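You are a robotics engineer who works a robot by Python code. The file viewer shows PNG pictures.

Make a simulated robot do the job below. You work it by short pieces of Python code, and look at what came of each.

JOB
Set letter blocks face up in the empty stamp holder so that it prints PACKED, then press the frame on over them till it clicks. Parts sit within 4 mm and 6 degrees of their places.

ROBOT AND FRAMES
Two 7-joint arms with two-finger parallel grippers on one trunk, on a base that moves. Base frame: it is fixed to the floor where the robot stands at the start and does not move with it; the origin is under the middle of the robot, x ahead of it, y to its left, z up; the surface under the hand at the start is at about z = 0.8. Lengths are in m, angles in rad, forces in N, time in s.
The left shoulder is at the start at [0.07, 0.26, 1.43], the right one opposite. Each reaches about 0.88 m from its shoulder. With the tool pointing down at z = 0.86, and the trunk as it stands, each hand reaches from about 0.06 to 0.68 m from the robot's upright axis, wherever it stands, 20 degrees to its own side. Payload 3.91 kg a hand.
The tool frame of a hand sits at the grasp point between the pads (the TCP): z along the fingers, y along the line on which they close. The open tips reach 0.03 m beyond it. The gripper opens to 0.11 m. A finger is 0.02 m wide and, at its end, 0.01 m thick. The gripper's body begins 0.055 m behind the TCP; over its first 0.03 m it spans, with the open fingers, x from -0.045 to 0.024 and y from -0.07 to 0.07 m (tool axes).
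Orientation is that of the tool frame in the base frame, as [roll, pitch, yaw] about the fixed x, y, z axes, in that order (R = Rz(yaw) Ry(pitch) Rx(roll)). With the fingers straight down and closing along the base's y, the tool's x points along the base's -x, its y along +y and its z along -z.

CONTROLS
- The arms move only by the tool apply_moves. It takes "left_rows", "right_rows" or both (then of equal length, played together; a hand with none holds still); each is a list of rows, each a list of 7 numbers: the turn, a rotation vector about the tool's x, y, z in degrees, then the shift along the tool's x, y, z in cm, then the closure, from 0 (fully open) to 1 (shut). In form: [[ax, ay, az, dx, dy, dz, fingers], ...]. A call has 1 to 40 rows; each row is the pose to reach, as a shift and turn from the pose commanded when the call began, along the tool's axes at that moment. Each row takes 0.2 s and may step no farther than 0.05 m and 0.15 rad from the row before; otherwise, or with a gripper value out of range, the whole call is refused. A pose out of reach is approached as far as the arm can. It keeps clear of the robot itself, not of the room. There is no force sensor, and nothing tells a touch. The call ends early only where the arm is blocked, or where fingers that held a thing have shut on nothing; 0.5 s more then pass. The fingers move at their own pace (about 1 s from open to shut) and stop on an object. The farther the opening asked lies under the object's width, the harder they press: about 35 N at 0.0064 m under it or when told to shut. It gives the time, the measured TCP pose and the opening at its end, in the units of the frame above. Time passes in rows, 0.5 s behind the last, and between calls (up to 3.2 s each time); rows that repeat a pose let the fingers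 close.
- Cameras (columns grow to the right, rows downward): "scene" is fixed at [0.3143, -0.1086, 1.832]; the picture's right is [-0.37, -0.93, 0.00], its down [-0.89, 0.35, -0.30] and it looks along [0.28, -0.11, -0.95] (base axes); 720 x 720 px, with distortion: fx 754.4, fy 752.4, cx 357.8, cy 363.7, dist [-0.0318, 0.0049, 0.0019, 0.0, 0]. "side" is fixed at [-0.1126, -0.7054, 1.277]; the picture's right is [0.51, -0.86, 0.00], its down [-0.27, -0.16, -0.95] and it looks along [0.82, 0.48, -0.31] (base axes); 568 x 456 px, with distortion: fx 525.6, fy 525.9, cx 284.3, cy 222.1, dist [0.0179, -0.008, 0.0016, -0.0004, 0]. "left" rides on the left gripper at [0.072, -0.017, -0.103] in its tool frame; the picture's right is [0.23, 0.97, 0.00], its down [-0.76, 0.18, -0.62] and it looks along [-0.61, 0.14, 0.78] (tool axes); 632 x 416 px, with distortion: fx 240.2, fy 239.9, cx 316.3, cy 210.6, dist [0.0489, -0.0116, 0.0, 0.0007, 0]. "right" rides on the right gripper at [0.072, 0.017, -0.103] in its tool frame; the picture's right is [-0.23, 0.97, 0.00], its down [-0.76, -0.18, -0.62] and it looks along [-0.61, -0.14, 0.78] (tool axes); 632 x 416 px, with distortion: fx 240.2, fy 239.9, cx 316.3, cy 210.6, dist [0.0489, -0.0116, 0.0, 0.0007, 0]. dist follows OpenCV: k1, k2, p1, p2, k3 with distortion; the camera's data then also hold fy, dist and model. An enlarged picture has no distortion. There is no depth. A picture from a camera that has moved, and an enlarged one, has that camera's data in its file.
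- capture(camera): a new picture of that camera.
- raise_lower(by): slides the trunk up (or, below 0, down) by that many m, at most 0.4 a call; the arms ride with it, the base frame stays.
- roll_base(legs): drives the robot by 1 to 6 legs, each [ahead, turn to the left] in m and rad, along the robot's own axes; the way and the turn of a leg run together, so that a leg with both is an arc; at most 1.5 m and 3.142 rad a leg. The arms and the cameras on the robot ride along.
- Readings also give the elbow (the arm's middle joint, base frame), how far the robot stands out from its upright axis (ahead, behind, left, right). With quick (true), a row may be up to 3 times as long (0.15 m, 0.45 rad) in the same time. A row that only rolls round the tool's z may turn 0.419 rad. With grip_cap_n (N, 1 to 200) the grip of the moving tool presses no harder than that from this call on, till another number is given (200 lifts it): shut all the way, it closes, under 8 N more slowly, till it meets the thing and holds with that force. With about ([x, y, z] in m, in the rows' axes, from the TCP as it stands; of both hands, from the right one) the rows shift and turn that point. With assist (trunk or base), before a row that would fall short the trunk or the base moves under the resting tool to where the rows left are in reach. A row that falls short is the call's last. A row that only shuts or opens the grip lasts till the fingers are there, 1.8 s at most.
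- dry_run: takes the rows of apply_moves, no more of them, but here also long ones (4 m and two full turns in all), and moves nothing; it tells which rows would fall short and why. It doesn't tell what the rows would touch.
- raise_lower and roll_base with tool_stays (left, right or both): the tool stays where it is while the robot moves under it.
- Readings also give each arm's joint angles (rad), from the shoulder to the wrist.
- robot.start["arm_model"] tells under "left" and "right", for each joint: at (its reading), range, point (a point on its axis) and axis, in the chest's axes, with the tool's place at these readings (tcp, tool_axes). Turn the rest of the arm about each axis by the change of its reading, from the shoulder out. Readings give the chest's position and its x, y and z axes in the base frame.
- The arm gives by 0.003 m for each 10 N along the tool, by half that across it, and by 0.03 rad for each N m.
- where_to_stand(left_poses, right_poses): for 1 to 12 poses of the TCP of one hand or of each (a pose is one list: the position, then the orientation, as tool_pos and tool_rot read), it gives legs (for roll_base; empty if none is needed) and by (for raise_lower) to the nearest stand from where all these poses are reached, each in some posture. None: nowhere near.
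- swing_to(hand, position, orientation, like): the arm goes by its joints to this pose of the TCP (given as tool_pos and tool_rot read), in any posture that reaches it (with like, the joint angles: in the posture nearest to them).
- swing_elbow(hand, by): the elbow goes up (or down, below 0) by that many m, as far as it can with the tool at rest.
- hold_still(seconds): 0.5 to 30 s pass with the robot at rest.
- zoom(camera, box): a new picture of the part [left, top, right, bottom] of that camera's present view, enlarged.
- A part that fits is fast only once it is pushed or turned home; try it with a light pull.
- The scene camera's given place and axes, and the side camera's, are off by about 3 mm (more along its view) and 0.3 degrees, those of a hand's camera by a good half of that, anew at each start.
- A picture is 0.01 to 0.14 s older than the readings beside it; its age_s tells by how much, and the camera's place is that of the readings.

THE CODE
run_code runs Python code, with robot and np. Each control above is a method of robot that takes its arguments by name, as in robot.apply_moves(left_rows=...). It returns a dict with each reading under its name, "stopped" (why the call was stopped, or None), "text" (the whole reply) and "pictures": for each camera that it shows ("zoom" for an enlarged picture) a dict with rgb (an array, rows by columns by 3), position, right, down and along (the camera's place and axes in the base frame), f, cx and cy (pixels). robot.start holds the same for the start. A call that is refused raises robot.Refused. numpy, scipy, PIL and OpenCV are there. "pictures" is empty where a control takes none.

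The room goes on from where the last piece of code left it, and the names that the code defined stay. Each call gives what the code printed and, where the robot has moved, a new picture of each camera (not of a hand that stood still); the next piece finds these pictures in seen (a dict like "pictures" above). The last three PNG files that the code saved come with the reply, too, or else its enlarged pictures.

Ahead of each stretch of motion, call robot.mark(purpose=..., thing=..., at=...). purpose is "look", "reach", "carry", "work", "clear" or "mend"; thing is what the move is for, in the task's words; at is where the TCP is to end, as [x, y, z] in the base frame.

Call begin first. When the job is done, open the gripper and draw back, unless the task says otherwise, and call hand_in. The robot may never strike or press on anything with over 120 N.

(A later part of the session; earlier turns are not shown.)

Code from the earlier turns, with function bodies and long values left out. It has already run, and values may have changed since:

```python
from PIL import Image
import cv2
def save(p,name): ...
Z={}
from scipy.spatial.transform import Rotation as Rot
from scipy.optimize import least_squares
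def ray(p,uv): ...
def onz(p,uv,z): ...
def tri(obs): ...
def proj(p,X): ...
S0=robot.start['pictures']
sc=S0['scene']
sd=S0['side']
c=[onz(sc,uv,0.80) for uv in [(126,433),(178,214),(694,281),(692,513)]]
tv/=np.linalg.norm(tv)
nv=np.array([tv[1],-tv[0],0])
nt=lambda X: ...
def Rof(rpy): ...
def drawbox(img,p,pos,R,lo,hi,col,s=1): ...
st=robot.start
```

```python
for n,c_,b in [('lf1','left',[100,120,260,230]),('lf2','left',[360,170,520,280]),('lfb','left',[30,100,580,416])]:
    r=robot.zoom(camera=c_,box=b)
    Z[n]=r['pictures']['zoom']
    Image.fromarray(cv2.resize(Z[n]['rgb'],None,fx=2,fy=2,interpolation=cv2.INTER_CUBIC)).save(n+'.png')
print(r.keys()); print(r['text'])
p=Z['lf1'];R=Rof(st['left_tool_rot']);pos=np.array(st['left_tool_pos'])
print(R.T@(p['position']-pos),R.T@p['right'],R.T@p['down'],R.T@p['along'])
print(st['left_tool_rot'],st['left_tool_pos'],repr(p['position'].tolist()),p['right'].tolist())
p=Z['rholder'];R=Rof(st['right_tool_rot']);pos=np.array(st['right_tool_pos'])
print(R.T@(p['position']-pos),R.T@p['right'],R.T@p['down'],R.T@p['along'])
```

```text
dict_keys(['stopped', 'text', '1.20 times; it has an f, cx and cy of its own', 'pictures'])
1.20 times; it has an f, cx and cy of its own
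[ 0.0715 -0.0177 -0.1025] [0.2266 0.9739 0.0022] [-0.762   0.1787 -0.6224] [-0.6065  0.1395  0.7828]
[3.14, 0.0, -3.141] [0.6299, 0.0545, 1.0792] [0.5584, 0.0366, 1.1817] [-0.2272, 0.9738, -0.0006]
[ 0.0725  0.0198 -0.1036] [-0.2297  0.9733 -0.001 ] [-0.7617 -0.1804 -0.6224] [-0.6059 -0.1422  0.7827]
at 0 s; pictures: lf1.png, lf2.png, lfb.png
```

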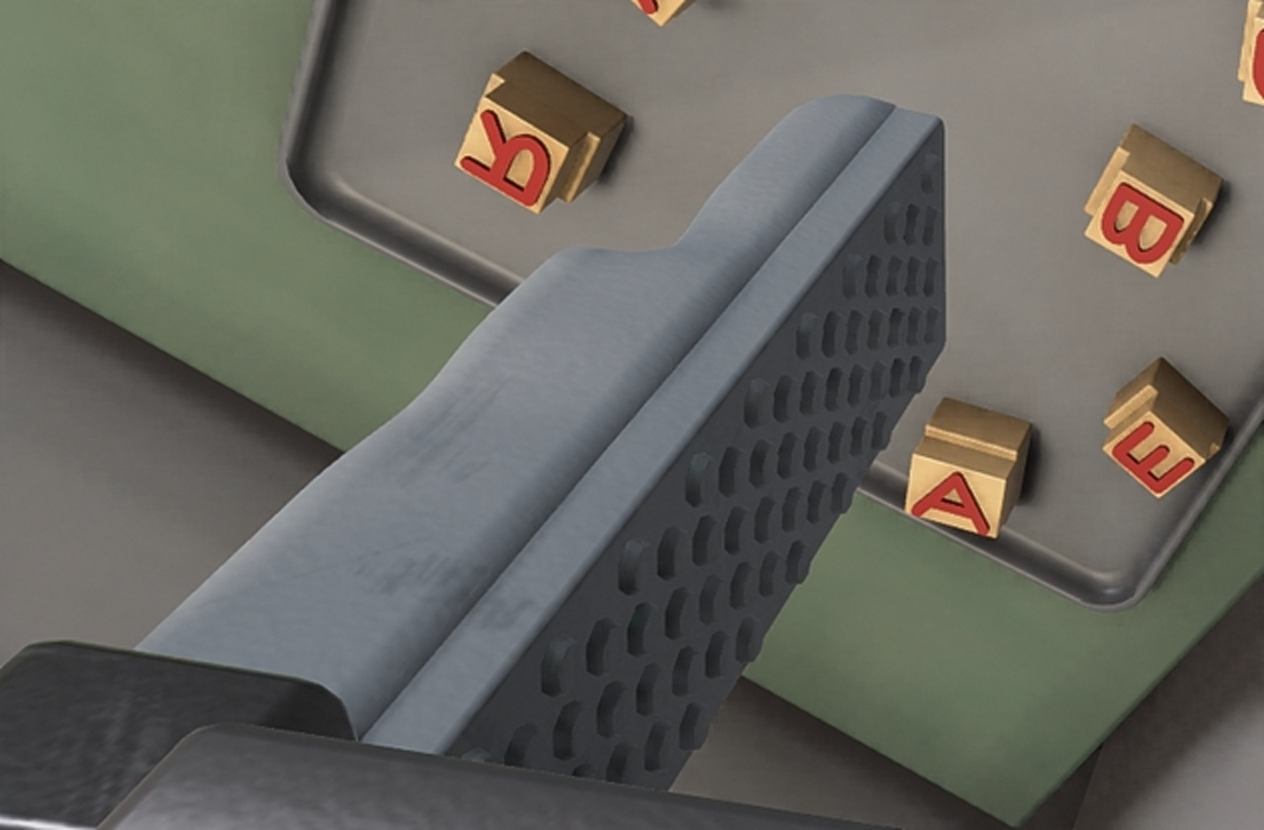

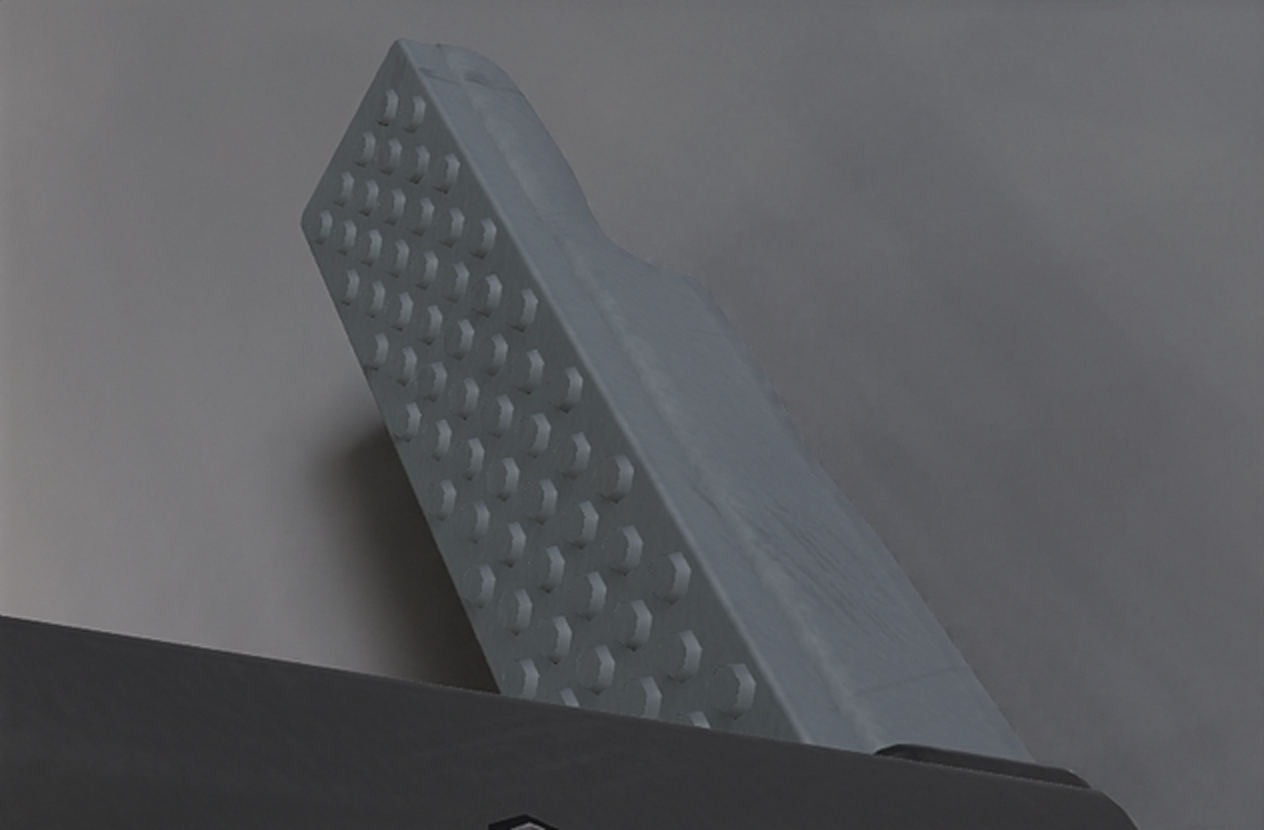

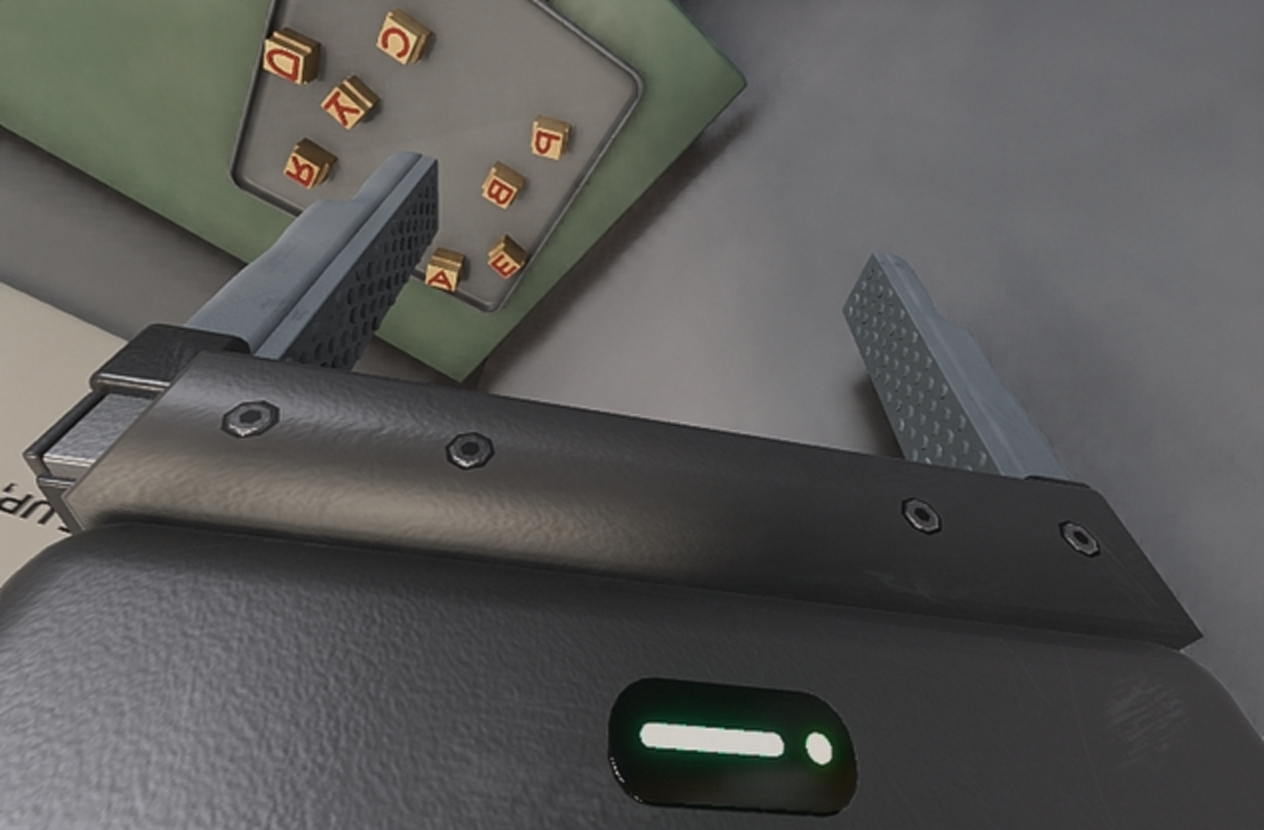

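```python
def ortho(M):
    U,_,V=np.linalg.svd(M); return U@V
CN={'left':(np.array([.072,-.017,-.103]),ortho(np.array([[0.2281,0.9736,0],[-0.7619,0.1785,-0.6224],[-0.6062,0.142,0.7828]]).T)),
    'right':(np.array([.072,.017,-.103]),ortho(np.array([[-0.2281,0.9736,0],[-0.7619,-0.1785,-0.6224],[-0.6062,-0.142,0.7828]]).T))}
def withpose(p,o,R):
    q=dict(p); q['position']=o;q['right']=R[:,0];q['down']=R[:,1];q['along']=R[:,2]; return q
def camtool(h,c):
    o,R=CN[h]; return o+c[:3],Rot.from_rotvec(c[3:6]).as_matrix()@R
def ldist(p,A,B,uv):
    a,b=proj(p,np.array([A,B])); d=(b-a)/np.linalg.norm(b-a); return (np.atleast_2d(uv)-a)@np.array([-d[1],d[0]])
h2=lambda *a:(np.array(a,float)+.5)/2-.5
def fingres(c,e):
    o,R=camtool('left',c); f1,f2,fb=[withpose(Z[k],o,R) for k in ('lf1','lf2','lfb')]
    w=0.055+e[0]; hx=0.01+e[1]; zt=0.03+e[2]
    r=[]
    for p,s,pts in [(f1,-1,[(944,117),(946,349),(440,752),(670,791)]),(f2,1,[(397,39),(300,221),(803,742),(503,694)])]:
        r+=list(proj(p,[hx,s*w,zt])[0]-h2(*pts[0])); r+=list(proj(p,[-hx,s*w,zt])[0]-h2(*pts[1]))
        r+=list(ldist(p,[hx,s*w,zt],[hx,s*w,-.02],h2(*pts[2]))/1.5); r+=list(ldist(p,[-hx,s*w,zt],[-hx,s*w,-.02],h2(*pts[3])))
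    xs,zs=0.02+e[3],-0.062+e[4]
    for y,uv in [(-e[5],(250,419)),(-e[6],(470,451)),(e[6],(922,516)),(e[5],(1080,538))]:
        r+=list((proj(fb,[xs,y,zs])[0]-h2(*uv))/.6)
    return np.r_[r,e[0]/.0005,e[1]/.0003,e[2]/.0005]
s=least_squares(lambda x:np.r_[fingres(x[:6],x[6:]),x[:3]/.002,x[3:6]/.003],np.r_[np.zeros(11),.048,.027],x_scale=1e-3)
print(s.x*1000); print(s.fun); print(np.sqrt(np.diag(np.linalg.inv(s.jac.T@s.jac)))*1000)
cL=s.x[:6].copy(); eL=s.x[6:].copy()
```

```text
[-0.7714  0.3214  1.1576 -0.912   0.9033  2.9113  0.3833 -0.2939 -0.0724  3.0822 -1.4775 45.6282 25.0329]
[-0.098   0.4934 -0.2798 -0.8198  1.1544 -0.572   0.2447 -0.8696 -0.3281  0.8683  0.9233 -0.7432  0.2701 -0.2953 -0.1886 -0.4356 -0.3189  0.0152
  0.2211  0.8587  0.7665 -0.9796 -0.1447 -0.3857  0.1607  0.5788 -0.304   0.3011  0.9704]
[0.5615 0.2969 1.0519 1.3389 1.8989 1.5272 0.4057 0.0946 0.4886 0.4839 0.8782 0.5182 0.3005]
at 0 s; pictures: none, as the robot has not moved
```

```python
for n,c_,b in [('lt1','left',[130,60,240,155]),('lt2','left',[190,115,300,200]),('st1','side',[180,240,275,316]),('sh6','side',[205,275,300,351])]:
    Z[n]=robot.zoom(camera=c_,box=b)['pictures']['zoom']
CAM={'tray':'scene','holder':'scene','sample':'scene','frame':'scene','t1':'scene','t2':'scene','h6':'scene','gLs':'scene',
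     'stray':'side','sholder':'side','ssample':'side','sframe':'side','gR':'side','gL':'side','st1':'side','sh6':'side',
     'rframe':'right','rholder':'right','rtray':'right','ltray':'left','lt1':'left','lt2':'left','lf1':'left'}
def Rp(p): return ortho(np.array([p['right'],p['down'],p['along']]).T)
def tool_from_cam(p,h):
    o,R=CN[h]; Rt=Rp(p)@R.T; return np.array(p['position'])-Rt@o,Rt
def corr(p,cam,c,e=None):
    if cam in('scene','side'):
        return withpose(p,p['position']+c[:3],Rot.from_rotvec(c[3:]).as_matrix()@Rp(p))
    T,Rt=p['T'] if 'T' in p else tool_from_cam(p,cam)
    if e is not None: T=T+e[:3]; Rt=Rot.from_rotvec(e[3:]).as_matrix()@Rt
    o,R=camtool(cam,c)
    return withpose(p,T+Rt@o,Rt@R)
def reds(p,minA=60):
    im=p['rgb'].astype(float); m=((im[...,0]>1.75*im[...,1])&(im[...,0]>60)&(im[...,2]>0.62*im[...,1])).astype(np.uint8)
    m=cv2.morphologyEx(m,cv2.MORPH_OPEN,np.ones((2,2),np.uint8),anchor=(0,0)) if False else m
    n,l,s_,c=cv2.connectedComponentsWithStats(m)
    return [(c[i],s_[i,4]) for i in range(1,n) if s_[i,4]>minA]
L0=dict(A=(206,95),F=(360,176),R=(527,174),E=(97,202),B=(170,346),K=(490,335),D=(597,357),P=(130,487),C=(435,497))
P3={k:onz(Z['tray'],v,0.826) for k,v in L0.items()}
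obs=[]
vis=dict(t1='AFEBKPC',t2='FRKDC',st1='AFREBPCK',lt1='CDKR',lt2='PBEA',rtray='CPB')
for n,ls in vis.items():
    rs=reds(Z[n],100)
    for k in ls:
        u=proj(Z[n],P3[k])[0]; c,a=min(rs,key=lambda r:np.linalg.norm(r[0]-u))
        print(n,k,np.round(c-u,1),a,end=' | '); obs.append((n,k,c,1.0))
    print()
for k,lst in dict(sL=[('h6',(100,246.5)),('sholder',(202,50)),('rholder',(482,301))],sR=[('h6',(676,325.5)),('sholder',(338.5,171)),('rholder',(146,184))],
  h1=[('holder',(130,192)),('sholder',(236,38)),('rholder',(467,368))],h2=[('holder',(622,256)),('sholder',(394,164)),('rholder',(116,250))],
  h3=[('holder',(608,412)),('sholder',(295,194)),('rholder',(149,103))],h4=[('holder',(110,343)),('sholder',(152,57)),('rholder',(523,238))],
  b1=[('holder',(627,526)),('sholder',(291,404)),('rholder',(115,37))],
  f1=[('frame',(146,527)),('sframe',(58,191)),('rframe',(427,138))],f2=[('frame',(311,612)),('sframe',(88,272)),('rframe',(348,73))],f3=[('frame',(558,156)),('rframe',(193,305))]).items():
    for n,uv in lst: obs.append((n,k,np.array(uv,float),1.3))
    P3[k]=tri([(Z[n],uv) for n,uv in lst])[0]
keys=list(P3); cams=['scene','side','left','right']
TL0=np.array([.6302,.0543,1.0789]);TR0=np.array([.5349,-.3256,1.180]);RD=np.diag([-1.,1,-1])
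for n in Z:
    if CAM.get(n)=='left': Z[n]['T']=(TL0,RD)
    if CAM.get(n)=='right': Z[n]['T']=(TR0,RD)
scr=lambda e:[np.array([0.02+e[3],y,-0.062+e[4]]) for y in (e[5],e[6],-e[6],-e[5])]
scrobs=[('gR',TR0,[h2(348,433),h2(421.5,436),h2(611,441),h2(692,443)]),('gL',TL0,[h2(476,559),h2(517,563),h2(624,573),h2(669,577)]),
        ('gLs',TL0,[None,None,np.array([621,636])/1.4,np.array([730,597])/1.4]),('frame',TR0,[np.array([335,190]),np.array([470,141]),None,None])]
def scrres(C,e,ee):
    r=[]
    for n,T,l in scrobs:
        q=corr(Z[n],CAM[n],C[CAM[n]]); d=ee['left' if T is TL0 else 'right']
        for X,uv in zip(scr(e),l):
            if uv is not None: r+=list((proj(q,T+d[:3]+RD@X)[0]-uv)/1.5)
    return np.array(r)
def res(x):
    C={c:x[6*i:6*i+6] for i,c in enumerate(cams)}; e=x[24:31]; ee={'left':x[31:37],'right':x[37:43]}; X=x[43:].reshape(-1,3)
    Q={n:corr(Z[n],CAM[n],C[CAM[n]],ee.get(CAM[n])) for n in set(o[0] for o in obs)}
    r=[(proj(Q[n],X[keys.index(k)])[0]-uv)/s for n,k,uv,s in obs]
    pr=[np.r_[C[c][:3]/a,C[c][3:]/b] for c,a,b in zip(cams,[.0035,.0035,.0017,.0017],[.005,.005,.0028,.0028])]
    pr+=[np.r_[v[:3]/.0005,v[3:]/.001] for v in ee.values()]
    return np.concatenate(r+[scrres(C,e,ee),fingres(C['left'],e)]+pr)
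x0=np.r_[np.zeros(12),cL,np.zeros(6),eL,np.zeros(12),np.array([P3[k] for k in keys]).ravel()]
s=least_squares(res,x0,x_scale=1e-3,loss='soft_l1',f_scale=1.5)
sd_=np.sqrt(np.diag(np.linalg.inv(s.jac.T@s.jac)))*1000
CC={c:s.x[6*i:6*i+6].copy() for i,c in enumerate(cams)}; EE={'left':s.x[31:37].copy(),'right':s.x[37:43].copy()}; eL=s.x[24:31].copy()
for i,c in enumerate(cams): print(c,CC[c]*1000,sd_[6*i:6*i+6])
for i,k in enumerate(keys): P3[k]=s.x[43+3*i:46+3*i]; print(k,P3[k],nt(P3[k]),sd_[43+3*i:46+3*i])
print(np.round(res(s.x),1))
save(Z['st1'],'st1.png');save(Z['sh6'],'sh6.png');save(Z['lt2'],'lt2.png')
```

```text
t1 A [2.  0.2] 1612 | t1 F [2.2 2.2] 1284 | t1 E [ 2.8 -5.7] 1920 | t1 B [-0.6  2.2] 2382 | t1 K [0.8 0.3] 1777 | t1 P [1.1 2.4] 1789 | t1 C [-1.3  4.5] 1575 | 
t2 F [1.9 2.5] 1322 | t2 R [-2.5 -0.5] 2048 | t2 K [1.  0.5] 1786 | t2 D [-3.  -0.9] 2025 | t2 C [-1.1  4.7] 1584 | 
st1 A [-13.3   0.5] 356 | st1 F [-15.2   0.1] 335 | st1 R [-16.9  -2.2] 491 | st1 E [-12.3  -0.2] 526 | st1 B [-16.  -0.] 591 | st1 P [-15.9   0.4] 424 | st1 C [-17.1  -0.2] 483 | st1 K [-15.6  -0.3] 479 | 
lt1 C [6.2 3.2] 1067 | lt1 D [6.9 8.7] 1389 | lt1 K [3.6 5.4] 1029 | lt1 R [6.5 7.2] 1008 | 
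lt2 P [5.2 2.3] 1094 | lt2 B [6.2 3.5] 1261 | lt2 E [1.9 7. ] 777 | lt2 A [4.7 4.5] 668 | 
rtray C [17.6 -1.8] 424 | rtray P [16.1 -1.8] 455 | rtray B [16.2 -1.5] 532 | 
scene [ 2.504   1.95   -2.4676  0.5908  0.3612  3.2019] [1.3589 1.105  1.5236 1.3632 1.6541 1.3974]
side [ 2.5321  0.4568 -0.1769 -0.2944 -0.5529 -1.3762] [2.0471 1.5554 1.7577 1.5346 1.968  1.5241]
left [-0.7713  0.1191  1.2862 -1.8236  0.5372  1.9128] [0.4811 0.1791 0.8557 1.0972 1.6144 1.2542]
right [ 0.9658 -1.3304 -1.4577  0.9535  0.0758  1.308 ] [0.9861 0.8468 1.1979 1.9471 2.1286 1.6855]
A [ 0.8177 -0.0646  0.8259] [0.7429 0.3477 0.8259] [1.1847 0.6965 1.6053]
F [ 0.7719 -0.1019  0.8263] [0.7215 0.2927 0.8263] [1.0699 0.6628 1.5524]
R [ 0.754  -0.1512  0.8266] [0.7303 0.2409 0.8266] [1.0308 0.6599 1.4948]
E [ 0.7958 -0.0212  0.8263] [0.7024 0.3746 0.8263] [1.1586 0.704  1.6194]
B [ 0.7389 -0.0268  0.8263] [0.6557 0.3416 0.8263] [1.0158 0.6628 1.5259]
K [ 0.7059 -0.1227  0.8264] [0.6744 0.242  0.8264] [0.9433 0.6225 1.4613]
D [ 0.6873 -0.151   0.8264] [0.6722 0.2082 0.8264] [0.9634 0.6552 1.6344]
P [ 0.6985 -0.0014  0.8263] [0.608  0.3438 0.8263] [0.9464 0.6589 1.5069]
C [ 0.6607 -0.0883  0.8263] [0.6181 0.2496 0.8263] [0.8742 0.6041 1.4254]
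sL [ 0.5548 -0.214   0.8869] [0.5881 0.088  0.8869] [0.7928 0.6024 1.3848]
sR [ 0.4932 -0.3229  0.8874] [ 0.5883 -0.0371  0.8874] [0.8161 0.7058 1.3829]
h1 [ 0.5761 -0.2199  0.8858] [0.6096 0.0933 0.8858] [0.8462 0.6392 1.4212]
h2 [ 0.5101 -0.3376  0.8867] [ 0.6103 -0.0416  0.8867] [0.8711 0.7337 1.3999]
h3 [ 0.4723 -0.3168  0.8858] [ 0.5672 -0.0421  0.8858] [0.8222 0.7146 1.3895]
h4 [ 0.5384 -0.1995  0.8868] [0.5667 0.0924 0.8868] [0.7924 0.6122 1.386 ]
b1 [ 0.4525 -0.3258  0.8081] [ 0.5544 -0.0598  0.8081] [0.8965 0.7881 1.5469]
f1 [ 0.5938 -0.3315  0.8076] [0.68   0.0051 0.8076] [0.9568 0.7712 1.5051]
f2 [ 0.5597 -0.3593  0.8082] [ 0.6641 -0.036   0.8082] [0.9391 0.8002 1.5042]
f3 [ 0.6437 -0.4615  0.8124] [ 0.7876 -0.0833  0.8124] [ 4.0247  4.0416 11.5195]
[ 0.  -0.5 -0.1 -0.  -0.2  0.3  0.   0.1  0.2  0.2 -0.   0.3  0.3 -0.   0.2 -0.3 -0.1  0.2 -0.   0.   0.   0.1  0.  -0.3 -0.7  0.3 -0.5  0.2  0.2
  0.   1.2 -0.5 -0.2  0.1  0.1 -0.  -0.6  0.2  0.4 -0.4  0.1 -0.  -0.   0.2  0.4  0.  -0.2  0.2 -0.1  0.  -0.1  0.1  0.3 -0.3 -0.2 -0.1  0.1  0.2
  0.   0.3 -0.1  0.2  0.2 -0.4 -0.4  0.3  0.2 -0.2 -0.2 -0.   0.1 -0.1 -0.3 -0.2 -0.5  0.2  3.7 -0.4  0.1 -0.9  0.2  1.3  0.1 -0.2  0.1  1.3 -0.3
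  0.2  0.5 -0.2 -0.2 -0.1  0.2 -0.3 -0.2  0.2  0.3 -0.1  0.1 -0.1 -0.7  0.1 -0.2  0.4  0.1 -0.7 -0.2  0.1  0.2 -0.8 -0.3 -0.1  0.1 -0.  -0.4 -0.3
 -0.1  0.1 -0.2  0.2 -0.1  0.1  0.1 -0.2 -0.2 -0.  -0.   0.1  0.   0.   0.3  0.  -0.1  0.1 -0.2  0.2 -0.  -0.  -0.1  0.   0.1  0.1 -0.2 -0.2 -0.1
  0.3 -0.4 -1.   1.6 -0.4  0.2 -0.7 -0.4  0.9  1.  -0.7  0.1 -0.3 -0.1 -0.4 -0.2  0.   0.1  0.8  0.8 -1.  -0.1  0.7  0.6 -0.7  0.1  0.1  0.6  0.7
  0.1 -0.1 -0.1 -0.1 -0.3 -0.5  0.1  0.8 -0.7  0.2  0.7  0.6 -0.8 -0.9  0.3  0.   0.5  0.2  0.2 -0.1  0.2 -0.   0.2 -0.4 -0.3  0.2 -0.1  0.  -0.1]
at 0 s; pictures: st1.png, sh6.png, lt2.png
```

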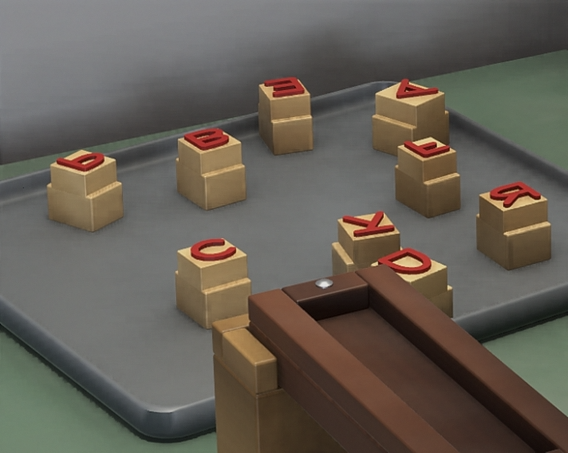

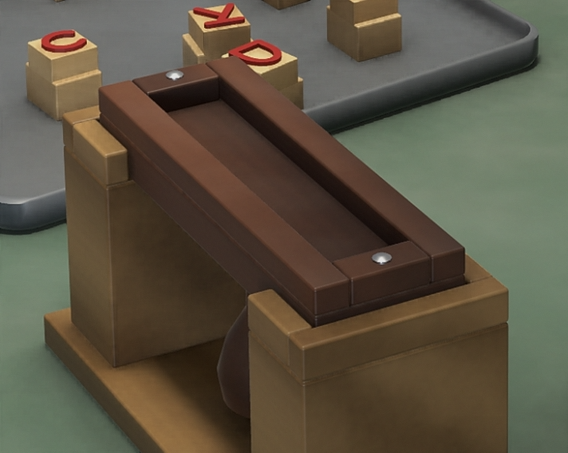

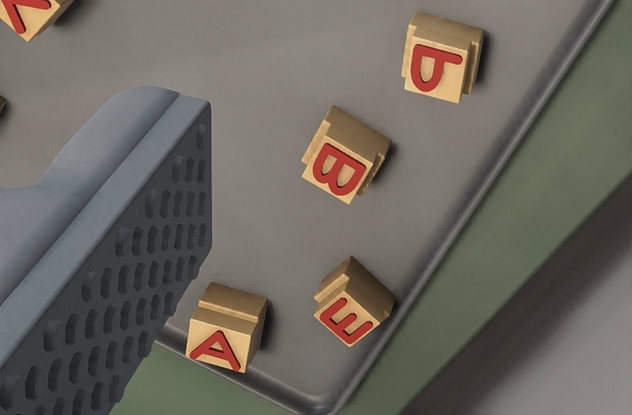

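```python
from scipy.ndimage import map_coordinates, gaussian_filter, gaussian_filter1d
Q={n:corr(Z[n],CAM[n],CC[CAM[n]],EE.get(CAM[n])) for n in CAM}
Rz=lambda a:Rot.from_rotvec([0,0,a]).as_matrix()
def boxedges(lo,hi):
    C=np.array([[x,y,z] for x in (lo[0],hi[0]) for y in (lo[1],hi[1]) for z in (lo[2],hi[2])])
    return [(C[i],C[i|k]) for i in range(8) for k in (1,2,4) if not i&k]
def blockmodel(w,D):
    # origin: centre of the top face; x along the row, y = letter's up
    U,L,hu,H=D
    b1=((-w/2,-U/2,-hu),(w/2,U/2,0)); b2=((-w/2,-L/2,-H),(w/2,L/2,-hu))
    E=[e for e in boxedges(*b1)+boxedges(*b2) if not(abs(e[0][2]+hu)<1e-9 and abs(e[1][2]+hu)<1e-9 and abs(e[0][1]-e[1][1])>1e-6)]
    return np.array(E),[b1,b2]
def hit(o,X,boxes,eps=1e-4):
    # X (n,3), o in the boxes' frame
    out=np.zeros(len(X),bool); d=X-o
    for lo,hi in boxes:
        lo=np.array(lo)+eps;hi=np.array(hi)-eps
        with np.errstate(all='ignore'):
            t1=(lo-o)/d;t2=(hi-o)/d
        tn=np.minimum(t1,t2).max(1);tf=np.maximum(t1,t2).min(1)
        out|=(tn<tf)&(tn<1)&(tf>0)
    return out
def findedges(p,pos,R,E,boxes,occ=(),hw=5,step=5,thr=2.0,m=0.12):
    if '_g' not in p: p['_g']=[gaussian_filter(p['rgb'][...,i].astype(float),0.6) for i in range(3)]
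    H_,W_=p['rgb'].shape[:2]; out=[]
    for i,(a,b) in enumerate(E):
        ua,ub=proj(p,np.array([a,b])@R.T+pos); ln=np.linalg.norm(ub-ua)
        if ln<8 or ln>5000: continue
        n=int(min(30,max(2,ln/step))); ss=np.linspace(m,1-m,n); X=a+ss[:,None]*(b-a); Xw=X@R.T+pos
        v=~hit(R.T@(p['position']-pos),X,boxes)
        for po,Ro,bo in occ: v&=~hit(Ro.T@(p['position']-po),(Xw-po)@Ro,bo)
        d=(ub-ua)/ln; nn=np.array([-d[1],d[0]]); ks=np.arange(-hw-2,hw+2.01,0.25); pts=[]
        for u in proj(p,Xw)[v]:
            if not(hw+3<u[0]<W_-hw-3 and hw+3<u[1]<H_-hw-3): continue
            G=u+ks[:,None,None]*nn+np.arange(-2,3)[None,:,None]*d
            pr=np.array([map_coordinates(g,[G[...,1],G[...,0]],order=1).mean(1) for g in p['_g']])
            g=np.linalg.norm(gaussian_filter1d(pr,2,axis=1,order=1),axis=0)*4
            pk=[j for j in range(8,len(ks)-8) if g[j]>=g[j-1] and g[j]>g[j+1] and g[j]>thr]
            if not pk: continue
            j=max(pk,key=lambda j:g[j]**.7*np.exp(-.5*(ks[j]/(0.7*hw))**2))
            pts.append(u+nn*(ks[j]+0.25*0.5*(g[j-1]-g[j+1])/(g[j-1]-2*g[j]+g[j+1])))
        if pts: out.append((i,np.array(pts)))
    return out
def edgeres(p,pos,R,E,found):
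    if not found: return np.zeros(0)
    U=proj(p,E.reshape(-1,3)@R.T+pos).reshape(-1,2,2); r=[]
    for i,pts in found:
        a,b=U[i]; d=(b-a)/np.linalg.norm(b-a); r.append((pts-a)@np.array([-d[1],d[0]]))
    return np.concatenate(r)
def overlay(p,items,s=1,crop=None,img=None):
    if img is None: img=cv2.resize(p['rgb'],None,fx=s,fy=s,interpolation=cv2.INTER_CUBIC)
    for pos,R,E,boxes,col in items:
        for a,b in E:
            X=a+np.linspace(0,1,max(3,int(np.linalg.norm(b-a)/.0012)))[:,None]*(b-a); v=~hit(R.T@(p['position']-pos),X,boxes)
            for u in proj(p,X@R.T+pos)[v]:
                if abs(u).max()<5000: cv2.circle(img,tuple(int(k) for k in np.round(((u+.5)*s-.5)*16)),10,col,-1,cv2.LINE_AA,4)
    return img
# top corners: letter's top-left, top-right, bottom-right, bottom-left (as it is to lie, mirrored)
TC=dict(C=('t1',[(587,601),(584,673),(510,670),(513,598)]),P=('t1',[(163,577),(177,640),(108,660),(94,597)]),
 A=('t1',[(297,124),(213,143),(200,81),(285,62)]),E=('t1',[(57,258),(78,201),(147,221),(127,279)]),
 K=('t2',[(235,285),(310,307),(288,372),(213,349)]),D=('t2',[(454,384),(370,393),(363,327),(446,317)]))
B={}
for k,(n,cs) in TC.items():
    X=np.array([onz(Q[n],c,0.8255) for c in cs]); xv=(X[1]-X[0]+X[2]-X[3])/2; yv=(X[0]-X[3]+X[1]-X[2])/2
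    B[k]=np.r_[X.mean(0)[:2],np.arctan2(xv[1],xv[0]),np.linalg.norm(xv)]; print(k,B[k],np.linalg.norm(yv),np.cross(xv,yv)[2]>0)
D=np.array([.0175,.0225,.009,.022]); zt=0.8255
vis2=dict(t1='AEKPC',t2='KDC',st1='EPC',lt1='CDK',lt2='PEA',rtray='CP'); ks='PACKED'
for hw in (6,4,3):
    F={(n,k):findedges(Q[n],np.r_[B[k][:2],zt],Rz(B[k][2]),*blockmodel(B[k][3],D),hw=hw) for n in vis2 for k in vis2[n]}
    def r_(x):
        return np.concatenate([edgeres(Q[n],np.r_[x[5+4*ks.index(k):][:2],x[4]],Rz(x[7+4*ks.index(k)]),blockmodel(x[8+4*ks.index(k)],x[:4])[0],f) for (n,k),f in F.items()])
    s=least_squares(r_,np.r_[D,zt,np.concatenate([B[k] for k in ks])],x_scale='jac',loss='cauchy',f_scale=0.7)
    D=s.x[:4];zt=s.x[4]
    for i,k in enumerate(ks): B[k]=s.x[5+4*i:9+4*i]
    print(D*1000,zt,np.median(abs(s.fun)))
for k in ks: print(k,B[k][:2],nt(np.r_[B[k][:2],0])[:2],np.degrees(B[k][2]).round(1),(B[k][3]*1000).round(2))
print(sum(B[k][3] for k in ks))
for n,s_ in (('t1',1.5),('st1',2),('lt1',2)):
    Image.fromarray(overlay(Q[n],[(np.r_[B[k][:2],zt],Rz(B[k][2]),*blockmodel(B[k][3],D),(0,255,255)) for k in vis2[n]],s_)).save(n+'.png')
```

```text
C [ 0.6611 -0.0884  2.7709  0.0176] 0.01735168932090068 True
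P [0.7002 0.0003 3.0432 0.0161] 0.016566757074389368 True
A [ 0.816  -0.0647  1.4426  0.0208] 0.016885693805096816 True
E [ 0.7945 -0.0208 -0.6263  0.0154] 0.017901847404790283 True
K [ 0.706  -0.122  -2.2481  0.0189] 0.01690980448738149 True
D [ 0.687  -0.1521  1.3198  0.0198] 0.016848910641024187 True
[16.8321 21.8414  8.6145 22.021 ] 0.8250007883022453 0.2254697046825097
[16.8056 21.8243  8.5851 22.0023] 0.8249468259592867 0.2047061831093159
[16.8071 21.8252  8.5796 22.006 ] 0.8249291342951298 0.2027570113511047
P [0.7001 0.0001] [0.6087 0.3458] 177.7 16.81
A [ 0.8165 -0.0645] [0.7418 0.3472] 83.2 20.84
C [ 0.6614 -0.0885] [0.6188 0.2497] 156.2 17.78
K [ 0.7066 -0.1218] [0.6745 0.2431] -128.1 18.81
E [ 0.7949 -0.0204] [0.7012 0.3749] -38.4 15.35
D [ 0.6871 -0.152 ] [0.6725 0.2073] 76.8 19.84
0.10944240567026632
at 0 s; pictures: t1.png, st1.png, lt1.png
```

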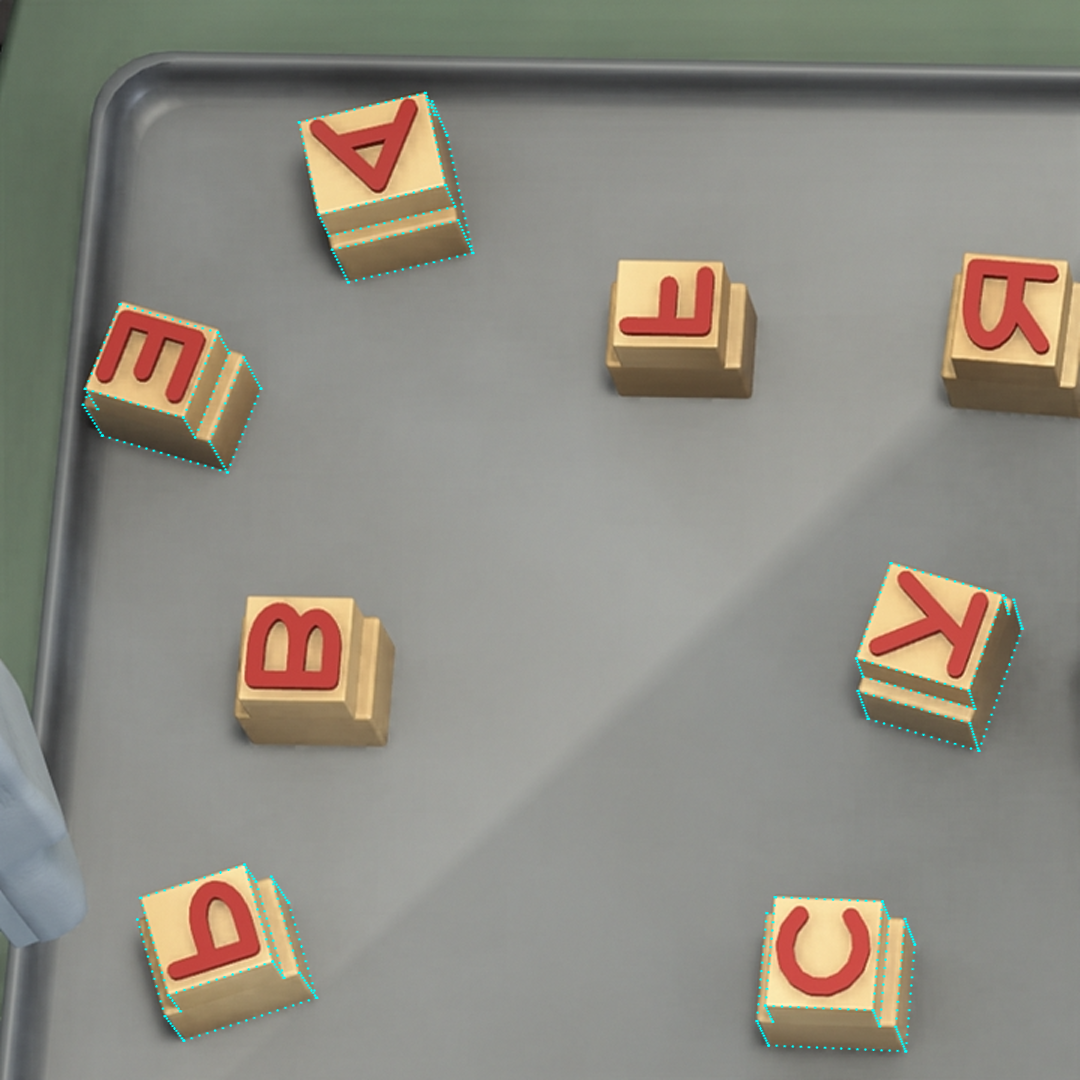

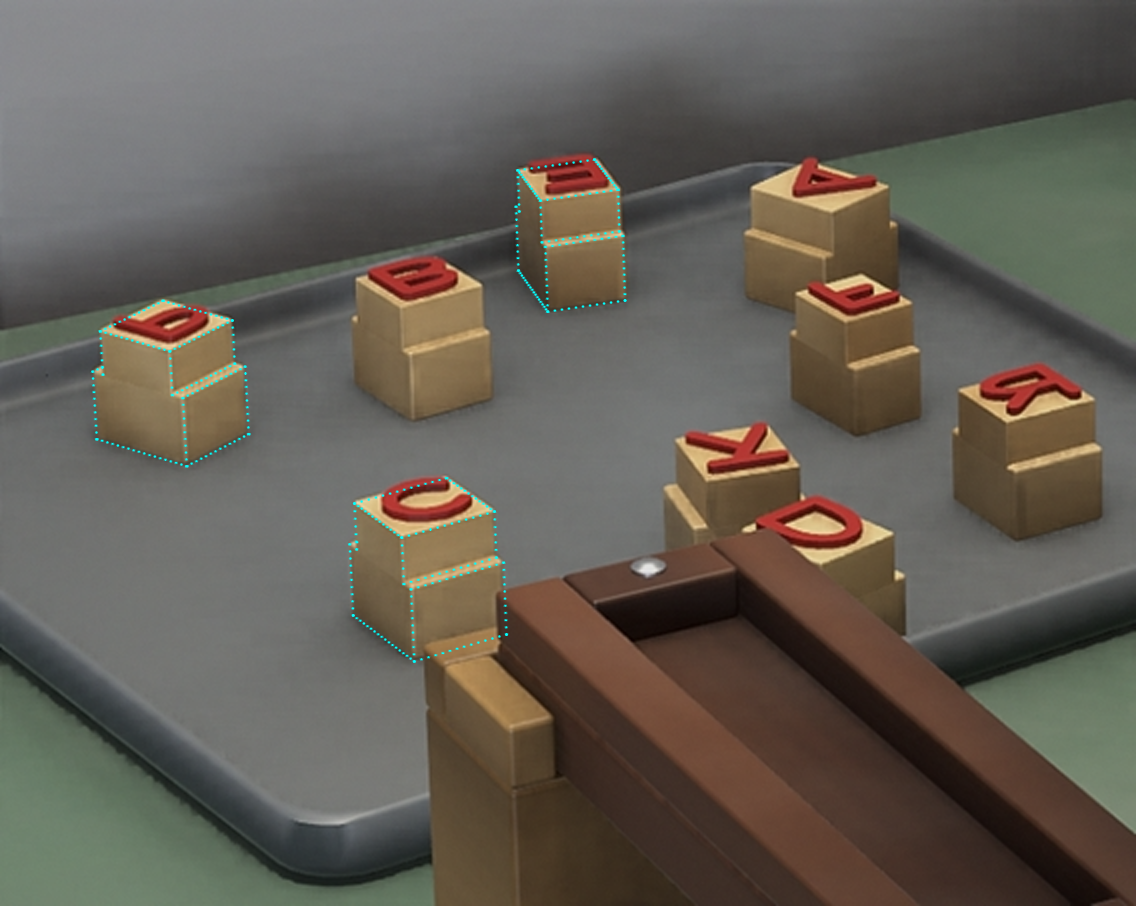

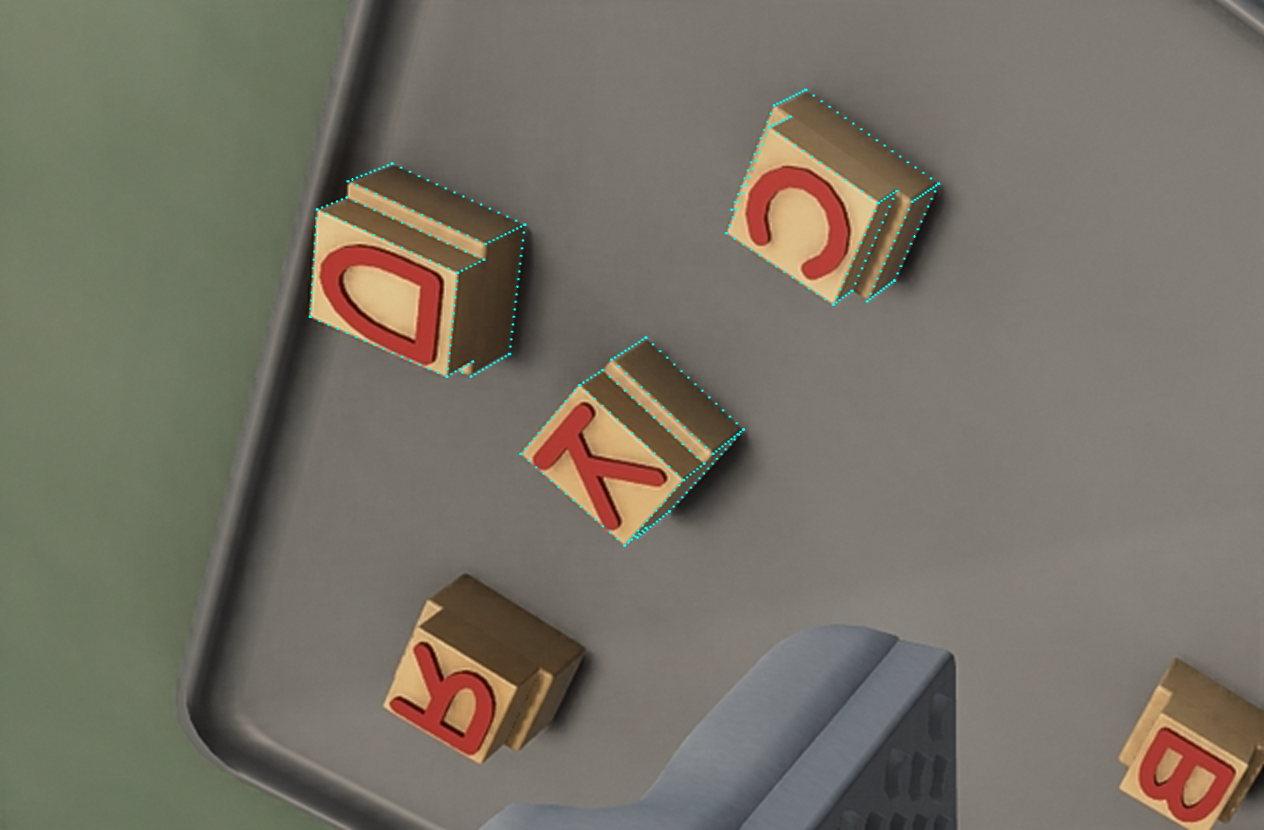

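```python
WID=dict(P=.017,A=.021,C=.018,K=.019,E=.0155,D=.020)
def rect(lx,ly,z):
    c=np.array([[-lx/2,-ly/2,z],[lx/2,-ly/2,z],[lx/2,ly/2,z],[-lx/2,ly/2,z]]); return [(c[i],c[(i+1)%4]) for i in range(4)]
def ringboxes(Lo,Wo,Li,Wi,d):
    return [((-Lo/2,Wi/2,-d),(Lo/2,Wo/2,0)),((-Lo/2,-Wo/2,-d),(Lo/2,-Wi/2,0)),((-Lo/2,-Wo/2,-d),(-Li/2,Wo/2,0)),((Li/2,-Wo/2,-d),(Lo/2,Wo/2,0))]
def holdermodel(h):
    Lo,Wo,Li,Wi,d=h
    return np.array(rect(Lo,Wo,0)+rect(Li,Wi,0)+rect(Li,Wi,-d)),ringboxes(*h)+[((-Lo/2,-Wo/2,-d-.008),(Lo/2,Wo/2,-d))]
def framemodel(h):
    Lo,Wo,Li,Wi,d=h
    return np.array(boxedges((-Lo/2,-Wo/2,-d),(Lo/2,Wo/2,0))+rect(Li,Wi,0)),ringboxes(*h)
def fitobj(model,x,names,hws=(6,4,3),prior=None):
    for hw in hws:
        F={n:findedges(Q[n],x[:3],Rz(x[3]),*model(x[4:]),hw=hw,thr=1.5) for n in names}
        x0=x.copy()
        s=least_squares(lambda x:np.concatenate([edgeres(Q[n],x[:3],Rz(x[3]),model(x[4:])[0],f) for n,f in F.items()]+[(x-x0)/.01]),x,x_scale='jac',loss='cauchy',f_scale=.7); x=s.x
    print(x[:3],nt(x[:3]),np.degrees(x[3]),x[4:]*1000,np.median(abs(s.fun))); return x
d=P3['sR']-P3['sL']
HX=fitobj(holdermodel,np.r_[(P3['sL']+P3['sR'])[:2]/2,.8865,np.arctan2(d[1],d[0]),.135,.043,.115,.023,.007],['h6','sh6','rholder'])
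c=[onz(Q['rframe'],u,.808) for u in [(427,138),(348,73),(193,305),(266,353)]]; d=c[2]-c[1]
FX=fitobj(framemodel,np.r_[np.mean(c,0),np.arctan2(d[1],d[0]),.135,.043,.115,.019,.008],['frame','sframe','rframe'])
c=[tri([(Q['sample'],a),(Q['ssample'],b)])[0] for a,b in [((175,152),(219,40)),((660,215),(448,182)),((655,361),(371,214)),((165,297),(146,64))]]; d=c[1]-c[0]; print(np.array(c))
SX=fitobj(framemodel,np.r_[np.mean(c,0),np.arctan2(d[1],d[0]),FX[4:]],['sample','ssample'])
Image.fromarray(overlay(Q['h6'],[(HX[:3],Rz(HX[3]),*holdermodel(HX[4:]),(0,255,255))],2)[200:1000]).save('a.png')
Image.fromarray(overlay(Q['sh6'],[(HX[:3],Rz(HX[3]),*holdermodel(HX[4:]),(0,255,255))],2)).save('b.png')
Image.fromarray(overlay(Q['frame'],[(FX[:3],Rz(FX[3]),*framemodel(FX[4:]),(255,0,0))],1.5)).save('c.png')
scq=corr(sc,'scene',CC['scene'])
print([nt(onz(scq,uv,0.80)) for uv in [(126,433),(178,214),(694,281),(692,513)]])
q=corr(Z['wall2'],'scene',CC['scene']); print('baseboard',nt(onz(q,(365,190),0)),nt(onz(q,(265,715),0)),[nt(onz(q,(240,715),z)) for z in (.06,.08,.1)])
q=corr(Z['lfb'],'left',CC['left']); print(nt(onz(q,h2(748,84),.8)),nt(onz(q,h2(460,383),.8)))
```

```text
[ 0.5243 -0.2687  0.8863] [0.5886 0.0253 0.8863] -119.44492658191096 [135.1654  43.3248 114.5983  23.704    7.5114] 0.480646942971274
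[ 0.6196 -0.3973  0.8078] [ 0.735  -0.0394  0.8078] -50.66827287477564 [134.6299  43.1532 115.6873  19.379    8.8558] 0.43773523887498406
[[ 0.566  -0.5021  0.8959]
 [ 0.4999 -0.6195  0.8966]
 [ 0.4625 -0.5981  0.8963]
 [ 0.5282 -0.4805  0.8957]]
[ 0.5142 -0.5499  0.8962] [ 0.7187 -0.2242  0.8962] -119.47819399631729 [134.4507  43.5368 115.4025  19.134    9.0759] 0.15315320067915514
[array([0.503 , 0.4165, 0.8   ]), array([0.8494, 0.4191, 0.8   ]), array([ 0.8516, -0.3668,  0.8   ]), array([ 0.5055, -0.3676,  0.8   ])]
baseboard [0.5464 0.4313 0.    ] [0.0204 0.4262 0.    ] [array([0.027 , 0.4381, 0.06  ]), array([0.0304, 0.4339, 0.08  ]), array([0.0338, 0.4296, 0.1   ])]
[0.5035 0.4175 0.8   ] [0.8501 0.4173 0.8   ]
at 0 s; pictures: a.png, b.png, c.png
```

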